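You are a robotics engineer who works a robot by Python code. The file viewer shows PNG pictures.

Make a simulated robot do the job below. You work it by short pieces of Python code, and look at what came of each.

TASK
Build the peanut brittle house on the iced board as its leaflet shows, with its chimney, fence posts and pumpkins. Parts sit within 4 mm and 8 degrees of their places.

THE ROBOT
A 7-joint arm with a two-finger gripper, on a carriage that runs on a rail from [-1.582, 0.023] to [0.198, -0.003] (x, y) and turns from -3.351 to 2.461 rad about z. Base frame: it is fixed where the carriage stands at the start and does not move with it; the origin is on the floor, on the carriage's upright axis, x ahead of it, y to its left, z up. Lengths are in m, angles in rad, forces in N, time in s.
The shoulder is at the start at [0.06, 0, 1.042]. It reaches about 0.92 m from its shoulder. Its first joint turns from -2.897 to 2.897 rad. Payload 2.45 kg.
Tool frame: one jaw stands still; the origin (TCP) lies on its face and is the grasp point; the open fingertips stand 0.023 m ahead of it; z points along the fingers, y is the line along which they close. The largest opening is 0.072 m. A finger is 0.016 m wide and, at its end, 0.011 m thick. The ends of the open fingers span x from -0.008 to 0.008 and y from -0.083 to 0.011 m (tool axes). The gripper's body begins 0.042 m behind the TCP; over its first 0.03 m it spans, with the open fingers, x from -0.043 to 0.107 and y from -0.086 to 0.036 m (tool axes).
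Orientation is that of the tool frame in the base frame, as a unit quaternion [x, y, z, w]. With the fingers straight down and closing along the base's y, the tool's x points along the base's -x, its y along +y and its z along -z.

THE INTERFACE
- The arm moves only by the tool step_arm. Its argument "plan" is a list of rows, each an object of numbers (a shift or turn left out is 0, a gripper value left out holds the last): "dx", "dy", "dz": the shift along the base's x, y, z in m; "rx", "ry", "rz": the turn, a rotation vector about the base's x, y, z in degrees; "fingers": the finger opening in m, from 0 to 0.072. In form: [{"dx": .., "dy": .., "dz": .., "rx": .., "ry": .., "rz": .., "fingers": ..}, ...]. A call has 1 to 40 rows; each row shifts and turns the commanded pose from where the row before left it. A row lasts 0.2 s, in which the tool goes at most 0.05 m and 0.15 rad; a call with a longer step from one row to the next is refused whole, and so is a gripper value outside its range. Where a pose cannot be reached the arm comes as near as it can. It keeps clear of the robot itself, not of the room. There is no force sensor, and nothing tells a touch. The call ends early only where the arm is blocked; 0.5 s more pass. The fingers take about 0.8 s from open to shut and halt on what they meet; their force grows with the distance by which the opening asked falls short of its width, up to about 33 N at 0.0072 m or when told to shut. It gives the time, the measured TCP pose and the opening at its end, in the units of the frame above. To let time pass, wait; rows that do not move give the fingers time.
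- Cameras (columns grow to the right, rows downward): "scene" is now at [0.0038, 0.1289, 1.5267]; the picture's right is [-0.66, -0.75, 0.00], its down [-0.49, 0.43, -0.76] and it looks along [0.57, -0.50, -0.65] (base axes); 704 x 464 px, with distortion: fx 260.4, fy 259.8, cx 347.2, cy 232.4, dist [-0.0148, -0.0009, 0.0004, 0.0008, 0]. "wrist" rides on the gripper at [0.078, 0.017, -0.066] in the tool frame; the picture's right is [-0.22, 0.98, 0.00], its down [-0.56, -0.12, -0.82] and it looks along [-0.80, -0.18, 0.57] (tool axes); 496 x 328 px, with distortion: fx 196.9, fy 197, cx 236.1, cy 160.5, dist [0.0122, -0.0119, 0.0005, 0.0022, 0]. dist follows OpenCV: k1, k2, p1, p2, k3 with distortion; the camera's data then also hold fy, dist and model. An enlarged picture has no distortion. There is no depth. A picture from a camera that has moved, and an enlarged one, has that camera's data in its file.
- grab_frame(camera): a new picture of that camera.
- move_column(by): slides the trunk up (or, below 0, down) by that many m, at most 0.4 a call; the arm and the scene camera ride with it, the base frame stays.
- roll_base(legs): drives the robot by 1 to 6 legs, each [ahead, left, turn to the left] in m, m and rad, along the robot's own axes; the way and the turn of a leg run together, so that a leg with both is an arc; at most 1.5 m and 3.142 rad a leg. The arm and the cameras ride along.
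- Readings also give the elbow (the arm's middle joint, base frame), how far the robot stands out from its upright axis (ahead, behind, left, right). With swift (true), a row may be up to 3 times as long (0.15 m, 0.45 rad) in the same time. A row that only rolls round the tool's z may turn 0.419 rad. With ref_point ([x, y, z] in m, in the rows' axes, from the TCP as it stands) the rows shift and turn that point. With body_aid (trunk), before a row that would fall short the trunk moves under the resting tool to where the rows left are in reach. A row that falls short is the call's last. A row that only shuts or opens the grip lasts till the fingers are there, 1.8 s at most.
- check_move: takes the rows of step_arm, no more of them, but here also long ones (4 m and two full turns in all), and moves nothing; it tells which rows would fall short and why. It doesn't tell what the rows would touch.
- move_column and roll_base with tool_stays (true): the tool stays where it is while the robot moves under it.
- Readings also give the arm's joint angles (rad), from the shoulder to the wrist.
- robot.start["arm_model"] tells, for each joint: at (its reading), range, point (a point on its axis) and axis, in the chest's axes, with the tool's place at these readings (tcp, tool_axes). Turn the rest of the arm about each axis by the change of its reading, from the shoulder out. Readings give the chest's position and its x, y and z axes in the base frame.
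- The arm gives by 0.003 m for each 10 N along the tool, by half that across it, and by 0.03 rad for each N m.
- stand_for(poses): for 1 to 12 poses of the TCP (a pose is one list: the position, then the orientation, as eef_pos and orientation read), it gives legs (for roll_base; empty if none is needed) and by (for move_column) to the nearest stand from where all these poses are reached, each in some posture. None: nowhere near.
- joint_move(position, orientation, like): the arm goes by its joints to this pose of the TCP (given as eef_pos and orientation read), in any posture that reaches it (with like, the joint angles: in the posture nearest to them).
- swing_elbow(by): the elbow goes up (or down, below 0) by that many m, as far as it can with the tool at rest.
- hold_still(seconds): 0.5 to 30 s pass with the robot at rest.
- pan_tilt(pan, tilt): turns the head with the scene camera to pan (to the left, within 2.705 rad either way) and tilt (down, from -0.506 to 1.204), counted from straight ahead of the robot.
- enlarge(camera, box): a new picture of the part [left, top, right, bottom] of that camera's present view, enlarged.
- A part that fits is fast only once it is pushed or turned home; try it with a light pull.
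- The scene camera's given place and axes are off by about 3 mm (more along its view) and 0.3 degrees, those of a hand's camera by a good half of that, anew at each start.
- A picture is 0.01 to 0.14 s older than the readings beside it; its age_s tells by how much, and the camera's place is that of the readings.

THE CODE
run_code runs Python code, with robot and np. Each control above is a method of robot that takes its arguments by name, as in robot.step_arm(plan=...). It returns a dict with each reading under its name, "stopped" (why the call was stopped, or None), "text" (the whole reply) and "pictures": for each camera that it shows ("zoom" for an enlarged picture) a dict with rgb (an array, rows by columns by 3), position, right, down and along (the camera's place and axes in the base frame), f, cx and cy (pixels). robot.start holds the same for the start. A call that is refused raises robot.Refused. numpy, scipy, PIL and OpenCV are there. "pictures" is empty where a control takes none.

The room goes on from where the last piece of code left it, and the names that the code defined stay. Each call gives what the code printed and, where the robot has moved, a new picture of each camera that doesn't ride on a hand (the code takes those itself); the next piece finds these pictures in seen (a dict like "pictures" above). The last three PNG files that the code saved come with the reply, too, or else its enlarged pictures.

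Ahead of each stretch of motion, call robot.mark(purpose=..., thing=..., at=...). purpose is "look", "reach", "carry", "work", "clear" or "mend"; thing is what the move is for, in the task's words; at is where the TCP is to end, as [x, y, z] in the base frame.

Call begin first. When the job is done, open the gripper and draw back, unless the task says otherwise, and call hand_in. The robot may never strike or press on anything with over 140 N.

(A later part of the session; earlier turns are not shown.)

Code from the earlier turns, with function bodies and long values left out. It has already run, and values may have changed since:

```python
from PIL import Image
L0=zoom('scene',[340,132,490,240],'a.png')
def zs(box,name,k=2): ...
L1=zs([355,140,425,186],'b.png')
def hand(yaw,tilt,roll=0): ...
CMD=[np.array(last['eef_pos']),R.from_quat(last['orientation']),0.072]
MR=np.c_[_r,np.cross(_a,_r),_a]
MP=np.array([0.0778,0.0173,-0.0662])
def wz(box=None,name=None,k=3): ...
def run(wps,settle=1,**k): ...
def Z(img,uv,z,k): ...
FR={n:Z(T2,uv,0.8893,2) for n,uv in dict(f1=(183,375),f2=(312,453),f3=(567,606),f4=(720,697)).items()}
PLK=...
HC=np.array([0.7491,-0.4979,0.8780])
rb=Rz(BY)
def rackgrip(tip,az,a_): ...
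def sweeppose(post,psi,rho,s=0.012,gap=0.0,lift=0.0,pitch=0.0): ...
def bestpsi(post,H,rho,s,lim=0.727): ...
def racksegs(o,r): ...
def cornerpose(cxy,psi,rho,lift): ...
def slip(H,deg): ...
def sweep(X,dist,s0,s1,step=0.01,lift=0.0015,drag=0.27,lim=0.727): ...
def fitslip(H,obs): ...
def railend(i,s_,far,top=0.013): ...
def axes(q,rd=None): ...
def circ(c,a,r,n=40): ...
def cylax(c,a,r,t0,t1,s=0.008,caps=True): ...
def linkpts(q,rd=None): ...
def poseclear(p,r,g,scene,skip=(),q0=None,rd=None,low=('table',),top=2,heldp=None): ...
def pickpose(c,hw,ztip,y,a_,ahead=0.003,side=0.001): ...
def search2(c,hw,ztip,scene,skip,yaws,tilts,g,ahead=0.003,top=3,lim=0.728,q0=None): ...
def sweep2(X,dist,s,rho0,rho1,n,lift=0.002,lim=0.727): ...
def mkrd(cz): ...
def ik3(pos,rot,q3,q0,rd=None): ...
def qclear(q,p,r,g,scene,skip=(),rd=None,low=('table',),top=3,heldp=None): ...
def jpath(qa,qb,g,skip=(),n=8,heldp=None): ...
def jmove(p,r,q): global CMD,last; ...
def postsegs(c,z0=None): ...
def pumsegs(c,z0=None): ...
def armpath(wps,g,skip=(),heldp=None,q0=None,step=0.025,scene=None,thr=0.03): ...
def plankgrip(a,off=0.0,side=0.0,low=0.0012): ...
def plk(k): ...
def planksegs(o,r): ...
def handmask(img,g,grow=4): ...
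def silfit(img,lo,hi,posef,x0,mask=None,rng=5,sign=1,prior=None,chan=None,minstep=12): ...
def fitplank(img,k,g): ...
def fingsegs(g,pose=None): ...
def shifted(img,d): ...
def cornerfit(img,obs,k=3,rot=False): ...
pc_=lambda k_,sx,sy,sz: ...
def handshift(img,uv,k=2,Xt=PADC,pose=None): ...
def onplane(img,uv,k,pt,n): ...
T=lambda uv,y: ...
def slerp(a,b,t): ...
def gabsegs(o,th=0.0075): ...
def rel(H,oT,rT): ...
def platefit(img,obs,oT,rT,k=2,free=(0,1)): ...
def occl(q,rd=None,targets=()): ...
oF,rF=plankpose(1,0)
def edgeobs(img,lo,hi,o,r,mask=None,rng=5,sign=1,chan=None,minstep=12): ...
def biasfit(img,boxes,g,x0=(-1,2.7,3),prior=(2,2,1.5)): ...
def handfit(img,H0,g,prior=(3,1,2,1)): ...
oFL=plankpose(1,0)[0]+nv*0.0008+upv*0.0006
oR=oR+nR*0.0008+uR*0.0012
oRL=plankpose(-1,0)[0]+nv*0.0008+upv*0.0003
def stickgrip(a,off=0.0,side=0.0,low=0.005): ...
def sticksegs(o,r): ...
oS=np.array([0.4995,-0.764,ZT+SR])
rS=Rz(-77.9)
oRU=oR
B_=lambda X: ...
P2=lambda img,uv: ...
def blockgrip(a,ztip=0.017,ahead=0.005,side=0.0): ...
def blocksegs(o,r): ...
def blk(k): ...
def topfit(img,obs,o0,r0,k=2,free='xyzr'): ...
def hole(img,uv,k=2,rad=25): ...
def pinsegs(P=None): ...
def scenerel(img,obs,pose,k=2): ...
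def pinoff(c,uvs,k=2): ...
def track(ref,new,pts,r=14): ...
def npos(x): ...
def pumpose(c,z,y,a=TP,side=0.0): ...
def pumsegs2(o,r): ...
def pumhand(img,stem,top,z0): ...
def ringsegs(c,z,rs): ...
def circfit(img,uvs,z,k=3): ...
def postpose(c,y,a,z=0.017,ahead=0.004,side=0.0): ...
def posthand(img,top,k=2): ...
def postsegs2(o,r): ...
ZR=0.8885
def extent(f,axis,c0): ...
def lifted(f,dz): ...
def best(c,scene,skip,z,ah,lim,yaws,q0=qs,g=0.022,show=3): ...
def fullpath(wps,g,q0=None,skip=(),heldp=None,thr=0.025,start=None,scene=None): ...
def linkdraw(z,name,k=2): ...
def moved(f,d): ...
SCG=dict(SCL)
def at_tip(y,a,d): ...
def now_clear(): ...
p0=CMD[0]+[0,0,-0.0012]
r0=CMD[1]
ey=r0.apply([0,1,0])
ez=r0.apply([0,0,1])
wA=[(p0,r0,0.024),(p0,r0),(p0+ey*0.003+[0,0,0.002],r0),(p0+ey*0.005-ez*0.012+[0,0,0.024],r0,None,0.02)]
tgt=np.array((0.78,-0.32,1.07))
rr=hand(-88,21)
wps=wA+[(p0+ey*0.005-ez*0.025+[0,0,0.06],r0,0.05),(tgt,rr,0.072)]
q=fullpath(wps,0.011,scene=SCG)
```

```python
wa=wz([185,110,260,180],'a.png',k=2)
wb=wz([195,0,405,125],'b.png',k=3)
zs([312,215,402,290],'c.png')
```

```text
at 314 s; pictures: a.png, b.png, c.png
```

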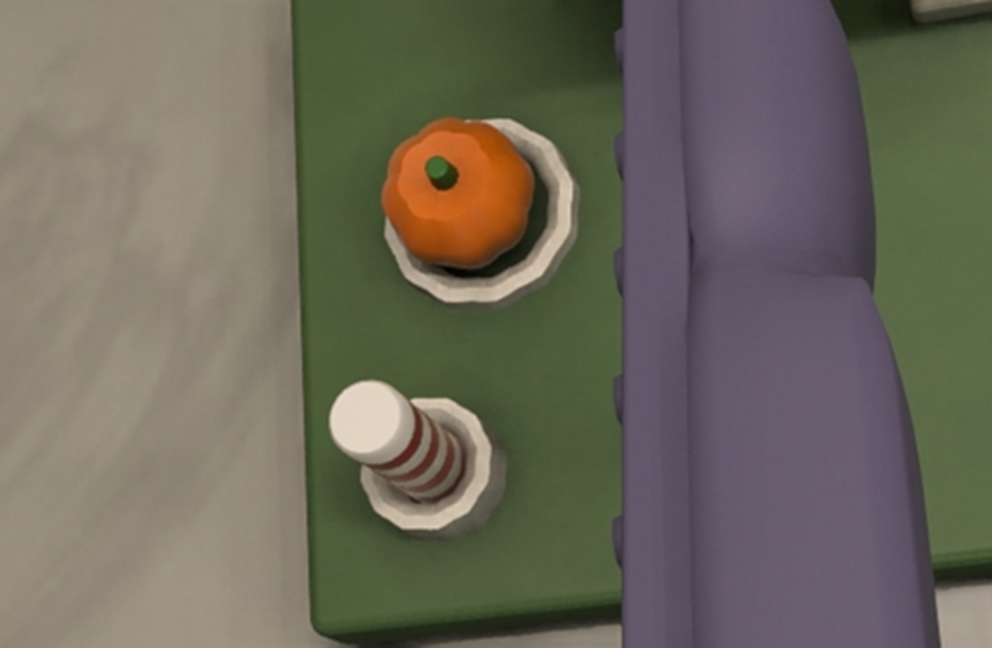

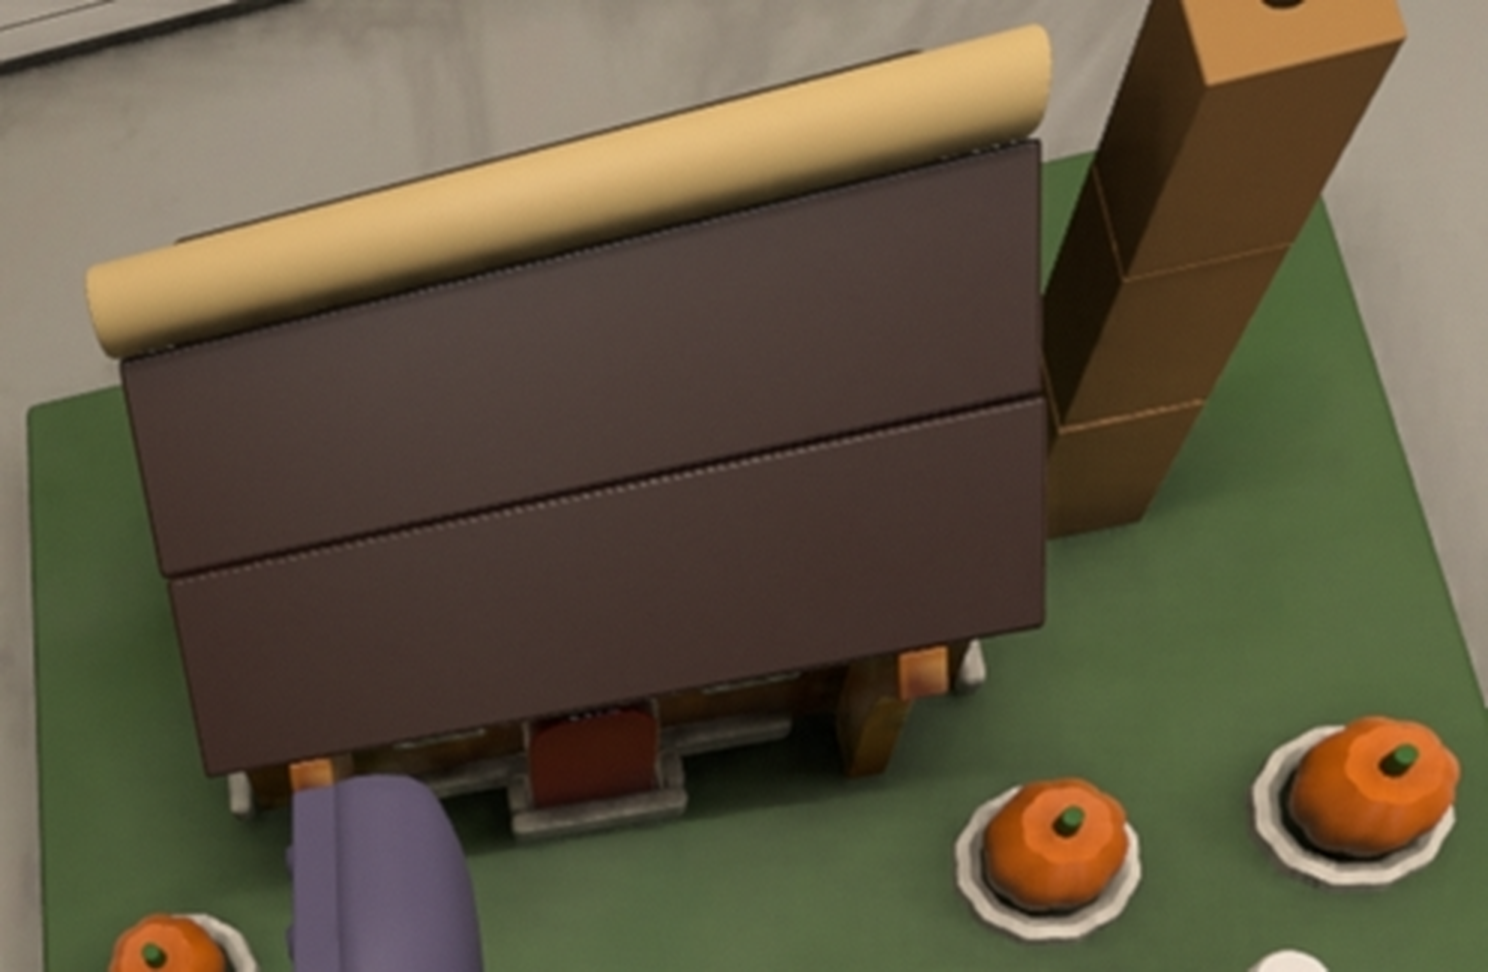

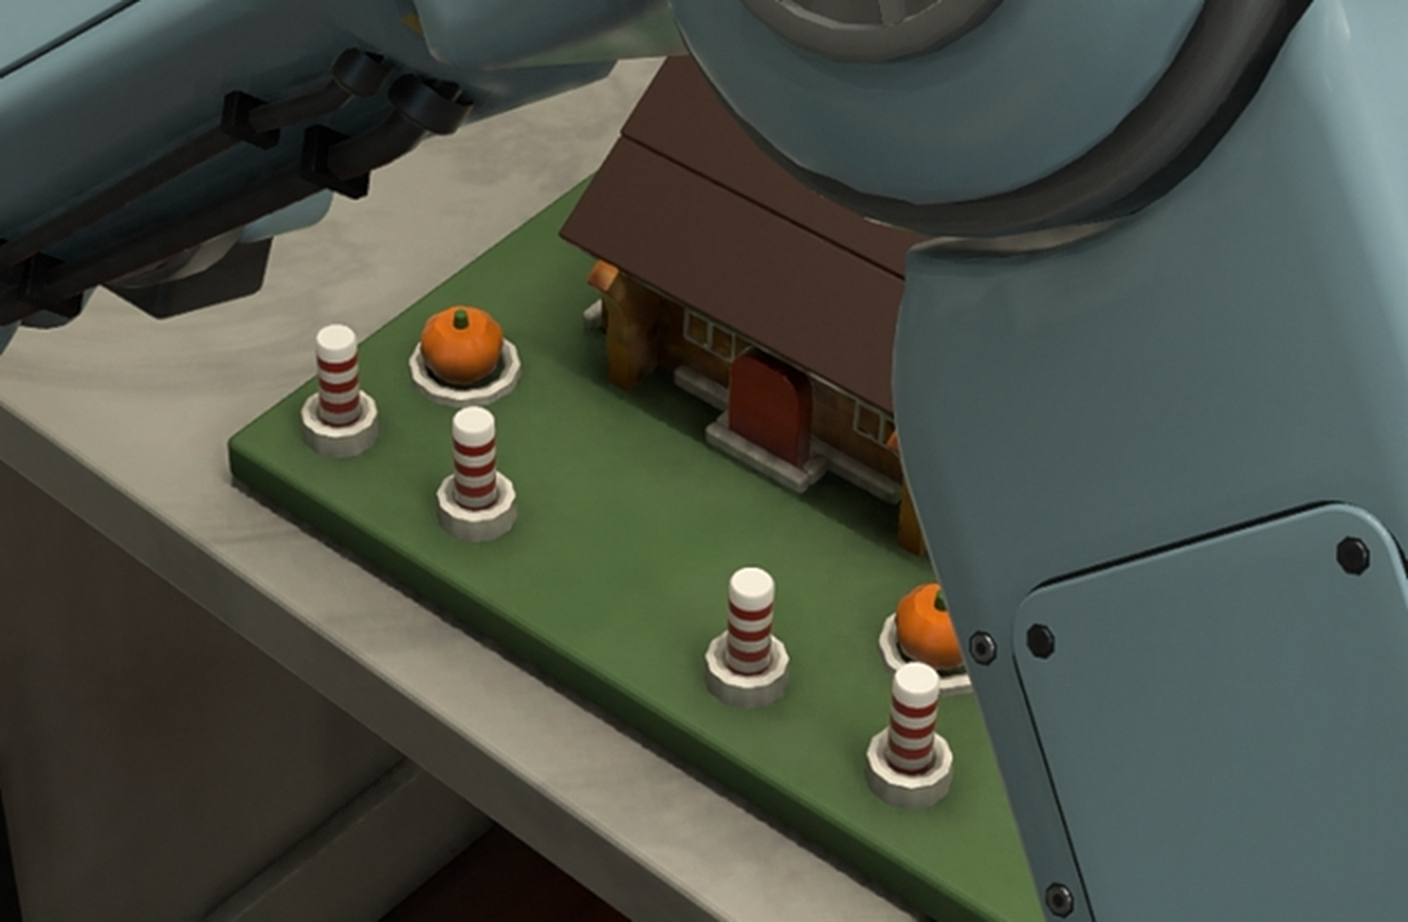

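```python
import os
print(sorted(os.listdir('.')))
top=Z(wa,(368,421),0.917,2);cf2=circfit(wa,[(446,399),(476,419),(491,450),(486,491),(443,528),(404,528),(371,505),(361,475)],ZR,k=2)
print('post top - ring centre mm',np.round((top[:2]-cf2[:2])*1000,1))
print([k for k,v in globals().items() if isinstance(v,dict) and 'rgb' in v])
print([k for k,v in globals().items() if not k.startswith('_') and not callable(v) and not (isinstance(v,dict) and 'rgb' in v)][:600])
```

```text
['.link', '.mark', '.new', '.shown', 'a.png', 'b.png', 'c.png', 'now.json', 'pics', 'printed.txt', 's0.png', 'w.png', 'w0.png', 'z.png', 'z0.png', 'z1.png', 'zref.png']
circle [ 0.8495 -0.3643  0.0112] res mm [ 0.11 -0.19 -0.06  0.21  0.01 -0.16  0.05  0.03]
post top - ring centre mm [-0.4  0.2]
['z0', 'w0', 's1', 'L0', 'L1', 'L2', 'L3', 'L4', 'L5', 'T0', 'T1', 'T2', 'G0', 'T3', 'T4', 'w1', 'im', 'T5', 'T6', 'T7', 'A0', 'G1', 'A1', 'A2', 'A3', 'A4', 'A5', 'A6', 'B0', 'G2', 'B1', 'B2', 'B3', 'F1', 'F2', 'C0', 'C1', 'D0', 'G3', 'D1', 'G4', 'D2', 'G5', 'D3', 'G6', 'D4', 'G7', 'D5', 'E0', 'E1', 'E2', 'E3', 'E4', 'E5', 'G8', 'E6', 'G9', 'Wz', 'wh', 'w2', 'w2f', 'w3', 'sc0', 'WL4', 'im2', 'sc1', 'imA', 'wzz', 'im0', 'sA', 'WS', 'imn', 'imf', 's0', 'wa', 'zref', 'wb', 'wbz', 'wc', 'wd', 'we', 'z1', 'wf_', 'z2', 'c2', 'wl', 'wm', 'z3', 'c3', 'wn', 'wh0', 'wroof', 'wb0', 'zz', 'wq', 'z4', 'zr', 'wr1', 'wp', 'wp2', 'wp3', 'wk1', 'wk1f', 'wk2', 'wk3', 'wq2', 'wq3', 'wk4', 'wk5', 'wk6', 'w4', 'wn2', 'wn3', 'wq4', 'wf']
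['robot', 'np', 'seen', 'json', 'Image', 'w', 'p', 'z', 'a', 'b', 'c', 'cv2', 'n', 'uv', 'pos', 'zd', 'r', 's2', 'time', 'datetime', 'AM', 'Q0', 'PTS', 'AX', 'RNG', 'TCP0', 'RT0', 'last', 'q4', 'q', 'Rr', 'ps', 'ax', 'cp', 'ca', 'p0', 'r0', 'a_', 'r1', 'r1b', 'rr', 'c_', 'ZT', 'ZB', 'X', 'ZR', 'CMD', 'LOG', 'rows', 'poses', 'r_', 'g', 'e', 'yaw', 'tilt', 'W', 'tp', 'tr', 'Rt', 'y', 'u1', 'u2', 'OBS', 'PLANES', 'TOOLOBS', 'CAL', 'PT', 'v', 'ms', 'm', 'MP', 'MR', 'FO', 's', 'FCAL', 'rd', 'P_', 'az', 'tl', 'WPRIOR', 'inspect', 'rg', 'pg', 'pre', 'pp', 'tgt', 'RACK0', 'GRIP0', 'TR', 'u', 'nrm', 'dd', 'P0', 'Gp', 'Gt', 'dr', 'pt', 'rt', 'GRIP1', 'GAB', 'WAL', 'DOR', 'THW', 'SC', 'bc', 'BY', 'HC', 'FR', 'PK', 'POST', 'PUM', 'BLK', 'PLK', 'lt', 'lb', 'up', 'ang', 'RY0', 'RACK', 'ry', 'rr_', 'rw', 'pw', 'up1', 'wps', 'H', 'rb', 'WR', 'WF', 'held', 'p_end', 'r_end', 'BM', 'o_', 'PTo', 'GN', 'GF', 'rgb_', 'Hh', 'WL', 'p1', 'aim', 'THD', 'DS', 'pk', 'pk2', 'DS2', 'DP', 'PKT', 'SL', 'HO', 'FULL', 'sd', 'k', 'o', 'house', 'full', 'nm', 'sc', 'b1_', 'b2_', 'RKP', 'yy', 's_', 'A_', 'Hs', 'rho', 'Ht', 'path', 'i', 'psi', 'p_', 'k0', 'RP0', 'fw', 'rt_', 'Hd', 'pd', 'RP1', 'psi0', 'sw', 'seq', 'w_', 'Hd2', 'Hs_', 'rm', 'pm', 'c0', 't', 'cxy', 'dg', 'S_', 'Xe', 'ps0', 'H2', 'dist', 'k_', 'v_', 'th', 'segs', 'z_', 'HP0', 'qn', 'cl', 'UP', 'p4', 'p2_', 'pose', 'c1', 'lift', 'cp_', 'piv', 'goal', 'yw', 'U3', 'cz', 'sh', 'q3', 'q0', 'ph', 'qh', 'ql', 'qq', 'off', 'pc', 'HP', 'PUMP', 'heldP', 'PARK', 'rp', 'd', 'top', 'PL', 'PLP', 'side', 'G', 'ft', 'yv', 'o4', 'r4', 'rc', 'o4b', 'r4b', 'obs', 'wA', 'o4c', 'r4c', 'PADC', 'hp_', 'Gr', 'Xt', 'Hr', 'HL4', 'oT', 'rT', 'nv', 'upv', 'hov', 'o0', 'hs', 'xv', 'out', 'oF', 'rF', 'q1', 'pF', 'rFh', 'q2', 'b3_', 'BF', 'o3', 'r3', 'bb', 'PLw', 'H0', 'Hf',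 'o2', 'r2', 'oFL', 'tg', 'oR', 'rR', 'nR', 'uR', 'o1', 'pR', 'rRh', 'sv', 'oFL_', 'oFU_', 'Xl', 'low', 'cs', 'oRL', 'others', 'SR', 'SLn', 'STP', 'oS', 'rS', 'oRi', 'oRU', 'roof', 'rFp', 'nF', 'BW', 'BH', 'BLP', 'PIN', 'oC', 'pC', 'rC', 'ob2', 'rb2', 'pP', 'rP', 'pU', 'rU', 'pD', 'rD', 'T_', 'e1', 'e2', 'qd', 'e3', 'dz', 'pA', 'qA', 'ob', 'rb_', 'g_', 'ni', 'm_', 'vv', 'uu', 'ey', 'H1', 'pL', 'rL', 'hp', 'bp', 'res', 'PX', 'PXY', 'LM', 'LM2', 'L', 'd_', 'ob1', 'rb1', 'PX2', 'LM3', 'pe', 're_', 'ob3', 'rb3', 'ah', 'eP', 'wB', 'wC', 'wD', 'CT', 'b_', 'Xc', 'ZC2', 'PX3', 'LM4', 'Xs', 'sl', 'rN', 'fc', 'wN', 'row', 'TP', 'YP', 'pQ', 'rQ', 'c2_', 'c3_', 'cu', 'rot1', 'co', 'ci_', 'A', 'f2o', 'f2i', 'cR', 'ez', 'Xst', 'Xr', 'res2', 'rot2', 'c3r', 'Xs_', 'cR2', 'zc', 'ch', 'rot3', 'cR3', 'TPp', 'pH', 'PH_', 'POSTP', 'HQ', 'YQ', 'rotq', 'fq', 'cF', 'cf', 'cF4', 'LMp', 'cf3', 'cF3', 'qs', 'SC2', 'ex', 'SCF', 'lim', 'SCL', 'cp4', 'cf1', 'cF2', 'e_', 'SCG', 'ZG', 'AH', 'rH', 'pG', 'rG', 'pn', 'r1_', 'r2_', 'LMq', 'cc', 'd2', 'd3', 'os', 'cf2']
at 314 s; pictures: none, as the robot has not moved
```

```python
for n_,im_ in [('a.png',L0),('b.png',L1)]:
    I=Image.fromarray(im_['rgb']);I.resize((I.width*2,I.height*2),Image.LANCZOS).save(n_)
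print(HC,FR,PLK,oS,rS.as_rotvec(degrees=True))
print(np.round(oFL,4),np.round(oF,4),np.round(oR,4),np.round(oRU,4),np.round(oRL,4))
print(rb.as_rotvec(degrees=True))
```

```text
[ 0.7491 -0.4979  0.878 ] {'f1': array([ 0.8497, -0.3653,  0.8893]), 'f2': array([ 0.7947, -0.3667,  0.8893]), 'f3': array([ 0.6952, -0.3694,  0.8893]), 'f4': array([ 0.6407, -0.3712,  0.8893])} {'l1': (array([ 0.4804, -0.3624,  0.8708]), np.float64(2.7499562156132407)), 'l2': (array([ 0.4764, -0.4201,  0.8708]), np.float64(1.0600635703507932)), 'l3': (array([ 0.4753, -0.4815,  0.8708]), np.float64(-2.9269576474630217)), 'l4': (array([ 0.4509, -0.5536,  0.8708]), np.float64(10.6267900918586))} [ 0.4995 -0.764   0.8698] [  0.    0.  -77.9]
[ 0.748  -0.4502  0.937 ] [ 0.748  -0.4501  0.936 ] [ 0.7499 -0.5169  0.9575] [ 0.7499 -0.5169  0.9575] [ 0.7508 -0.5459  0.9369]
[0.     0.     1.6493]
at 314 s; pictures: a.png, b.png
```

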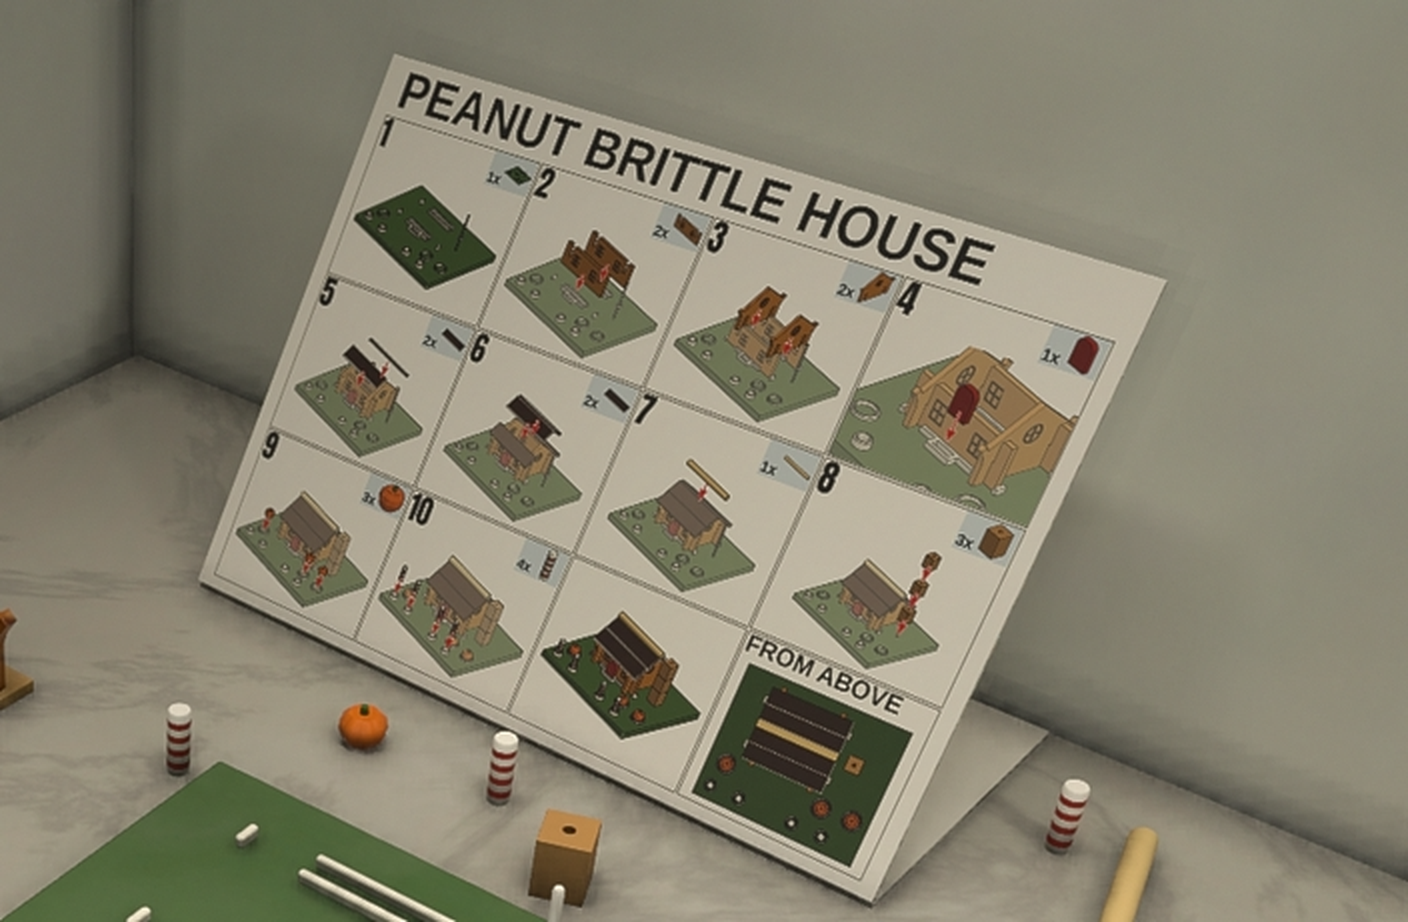

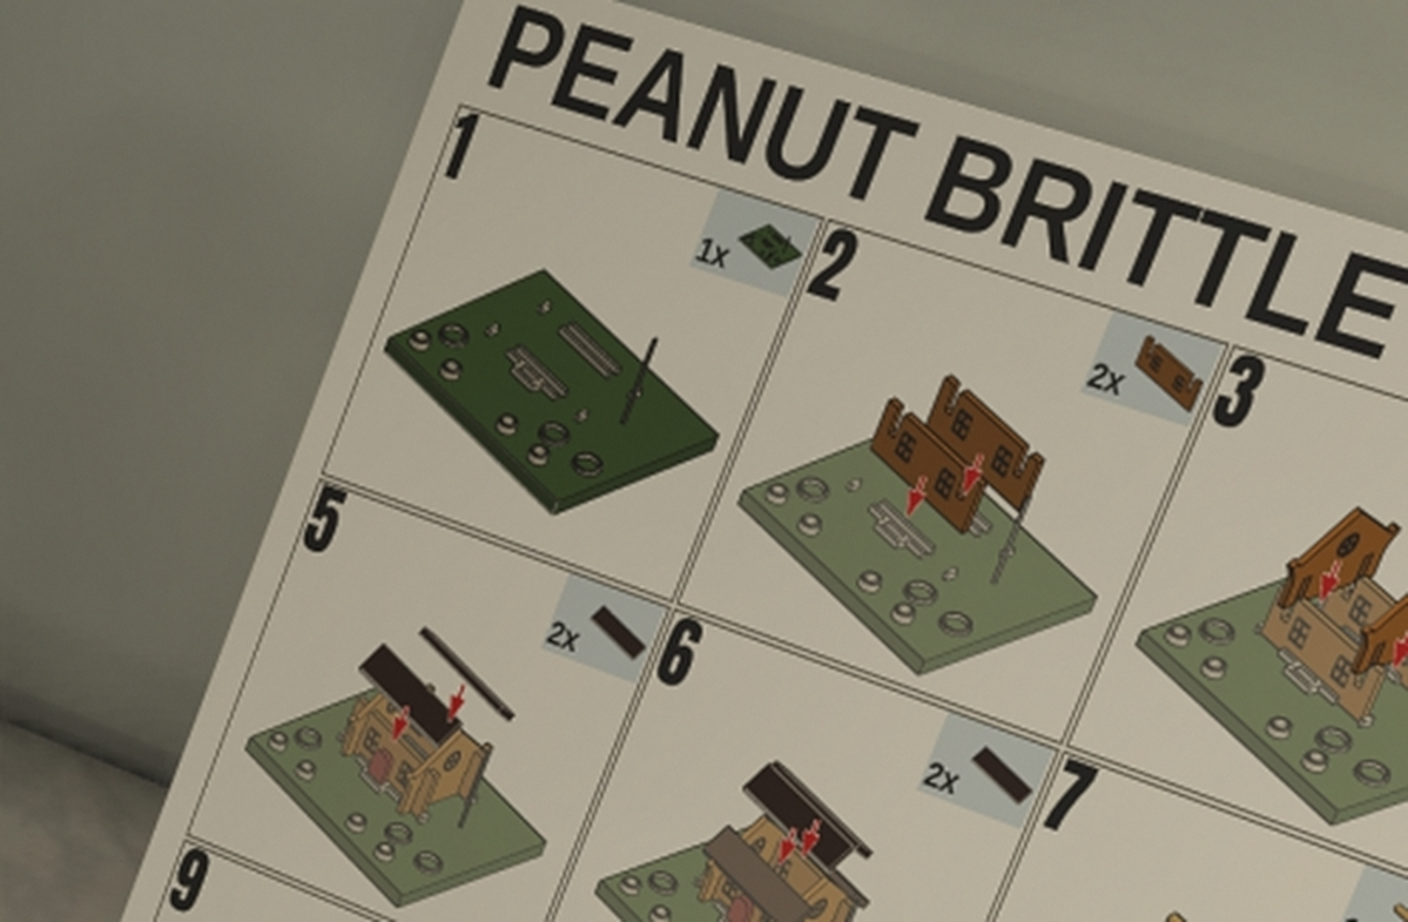

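```python
def hb(uv,z): return np.round(rb.inv().apply(Z(wb,uv,z,3)-HC)[:2]*1000,1)
print('front lower eave',hb((205,775),0.929),hb((1044,626),0.929))
print('front seam',hb((167,578),0.9495),hb((1043,396),0.9495))
print('front upper',hb((123,360),0.9696),hb((1040,140),0.9696))
print('back eave',hb((177,239),0.929),hb((920,50),0.929))
print('gable tips',hb((312,775),0.925),hb((923,672),0.925))
print('ridge ends',hb((100,312),0.976),hb((1040,82),0.976))
```

```text
front lower eave [74.9 63. ] [-75.8  64. ]
front seam [74.7 33.9] [-75.5  34.7]
front upper [74.9  4.1] [-75.2   4.9]
back eave [ 73.4 -66.3] [-78.1 -65.3]
gable tips [54.7 64.7] [-56.5  66.2]
ridge ends [76.7 -0.4] [-74.2   1. ]
at 314 s; pictures: none, as the robot has not moved
```

Request:
hand_in()

```text
Handed in.
```

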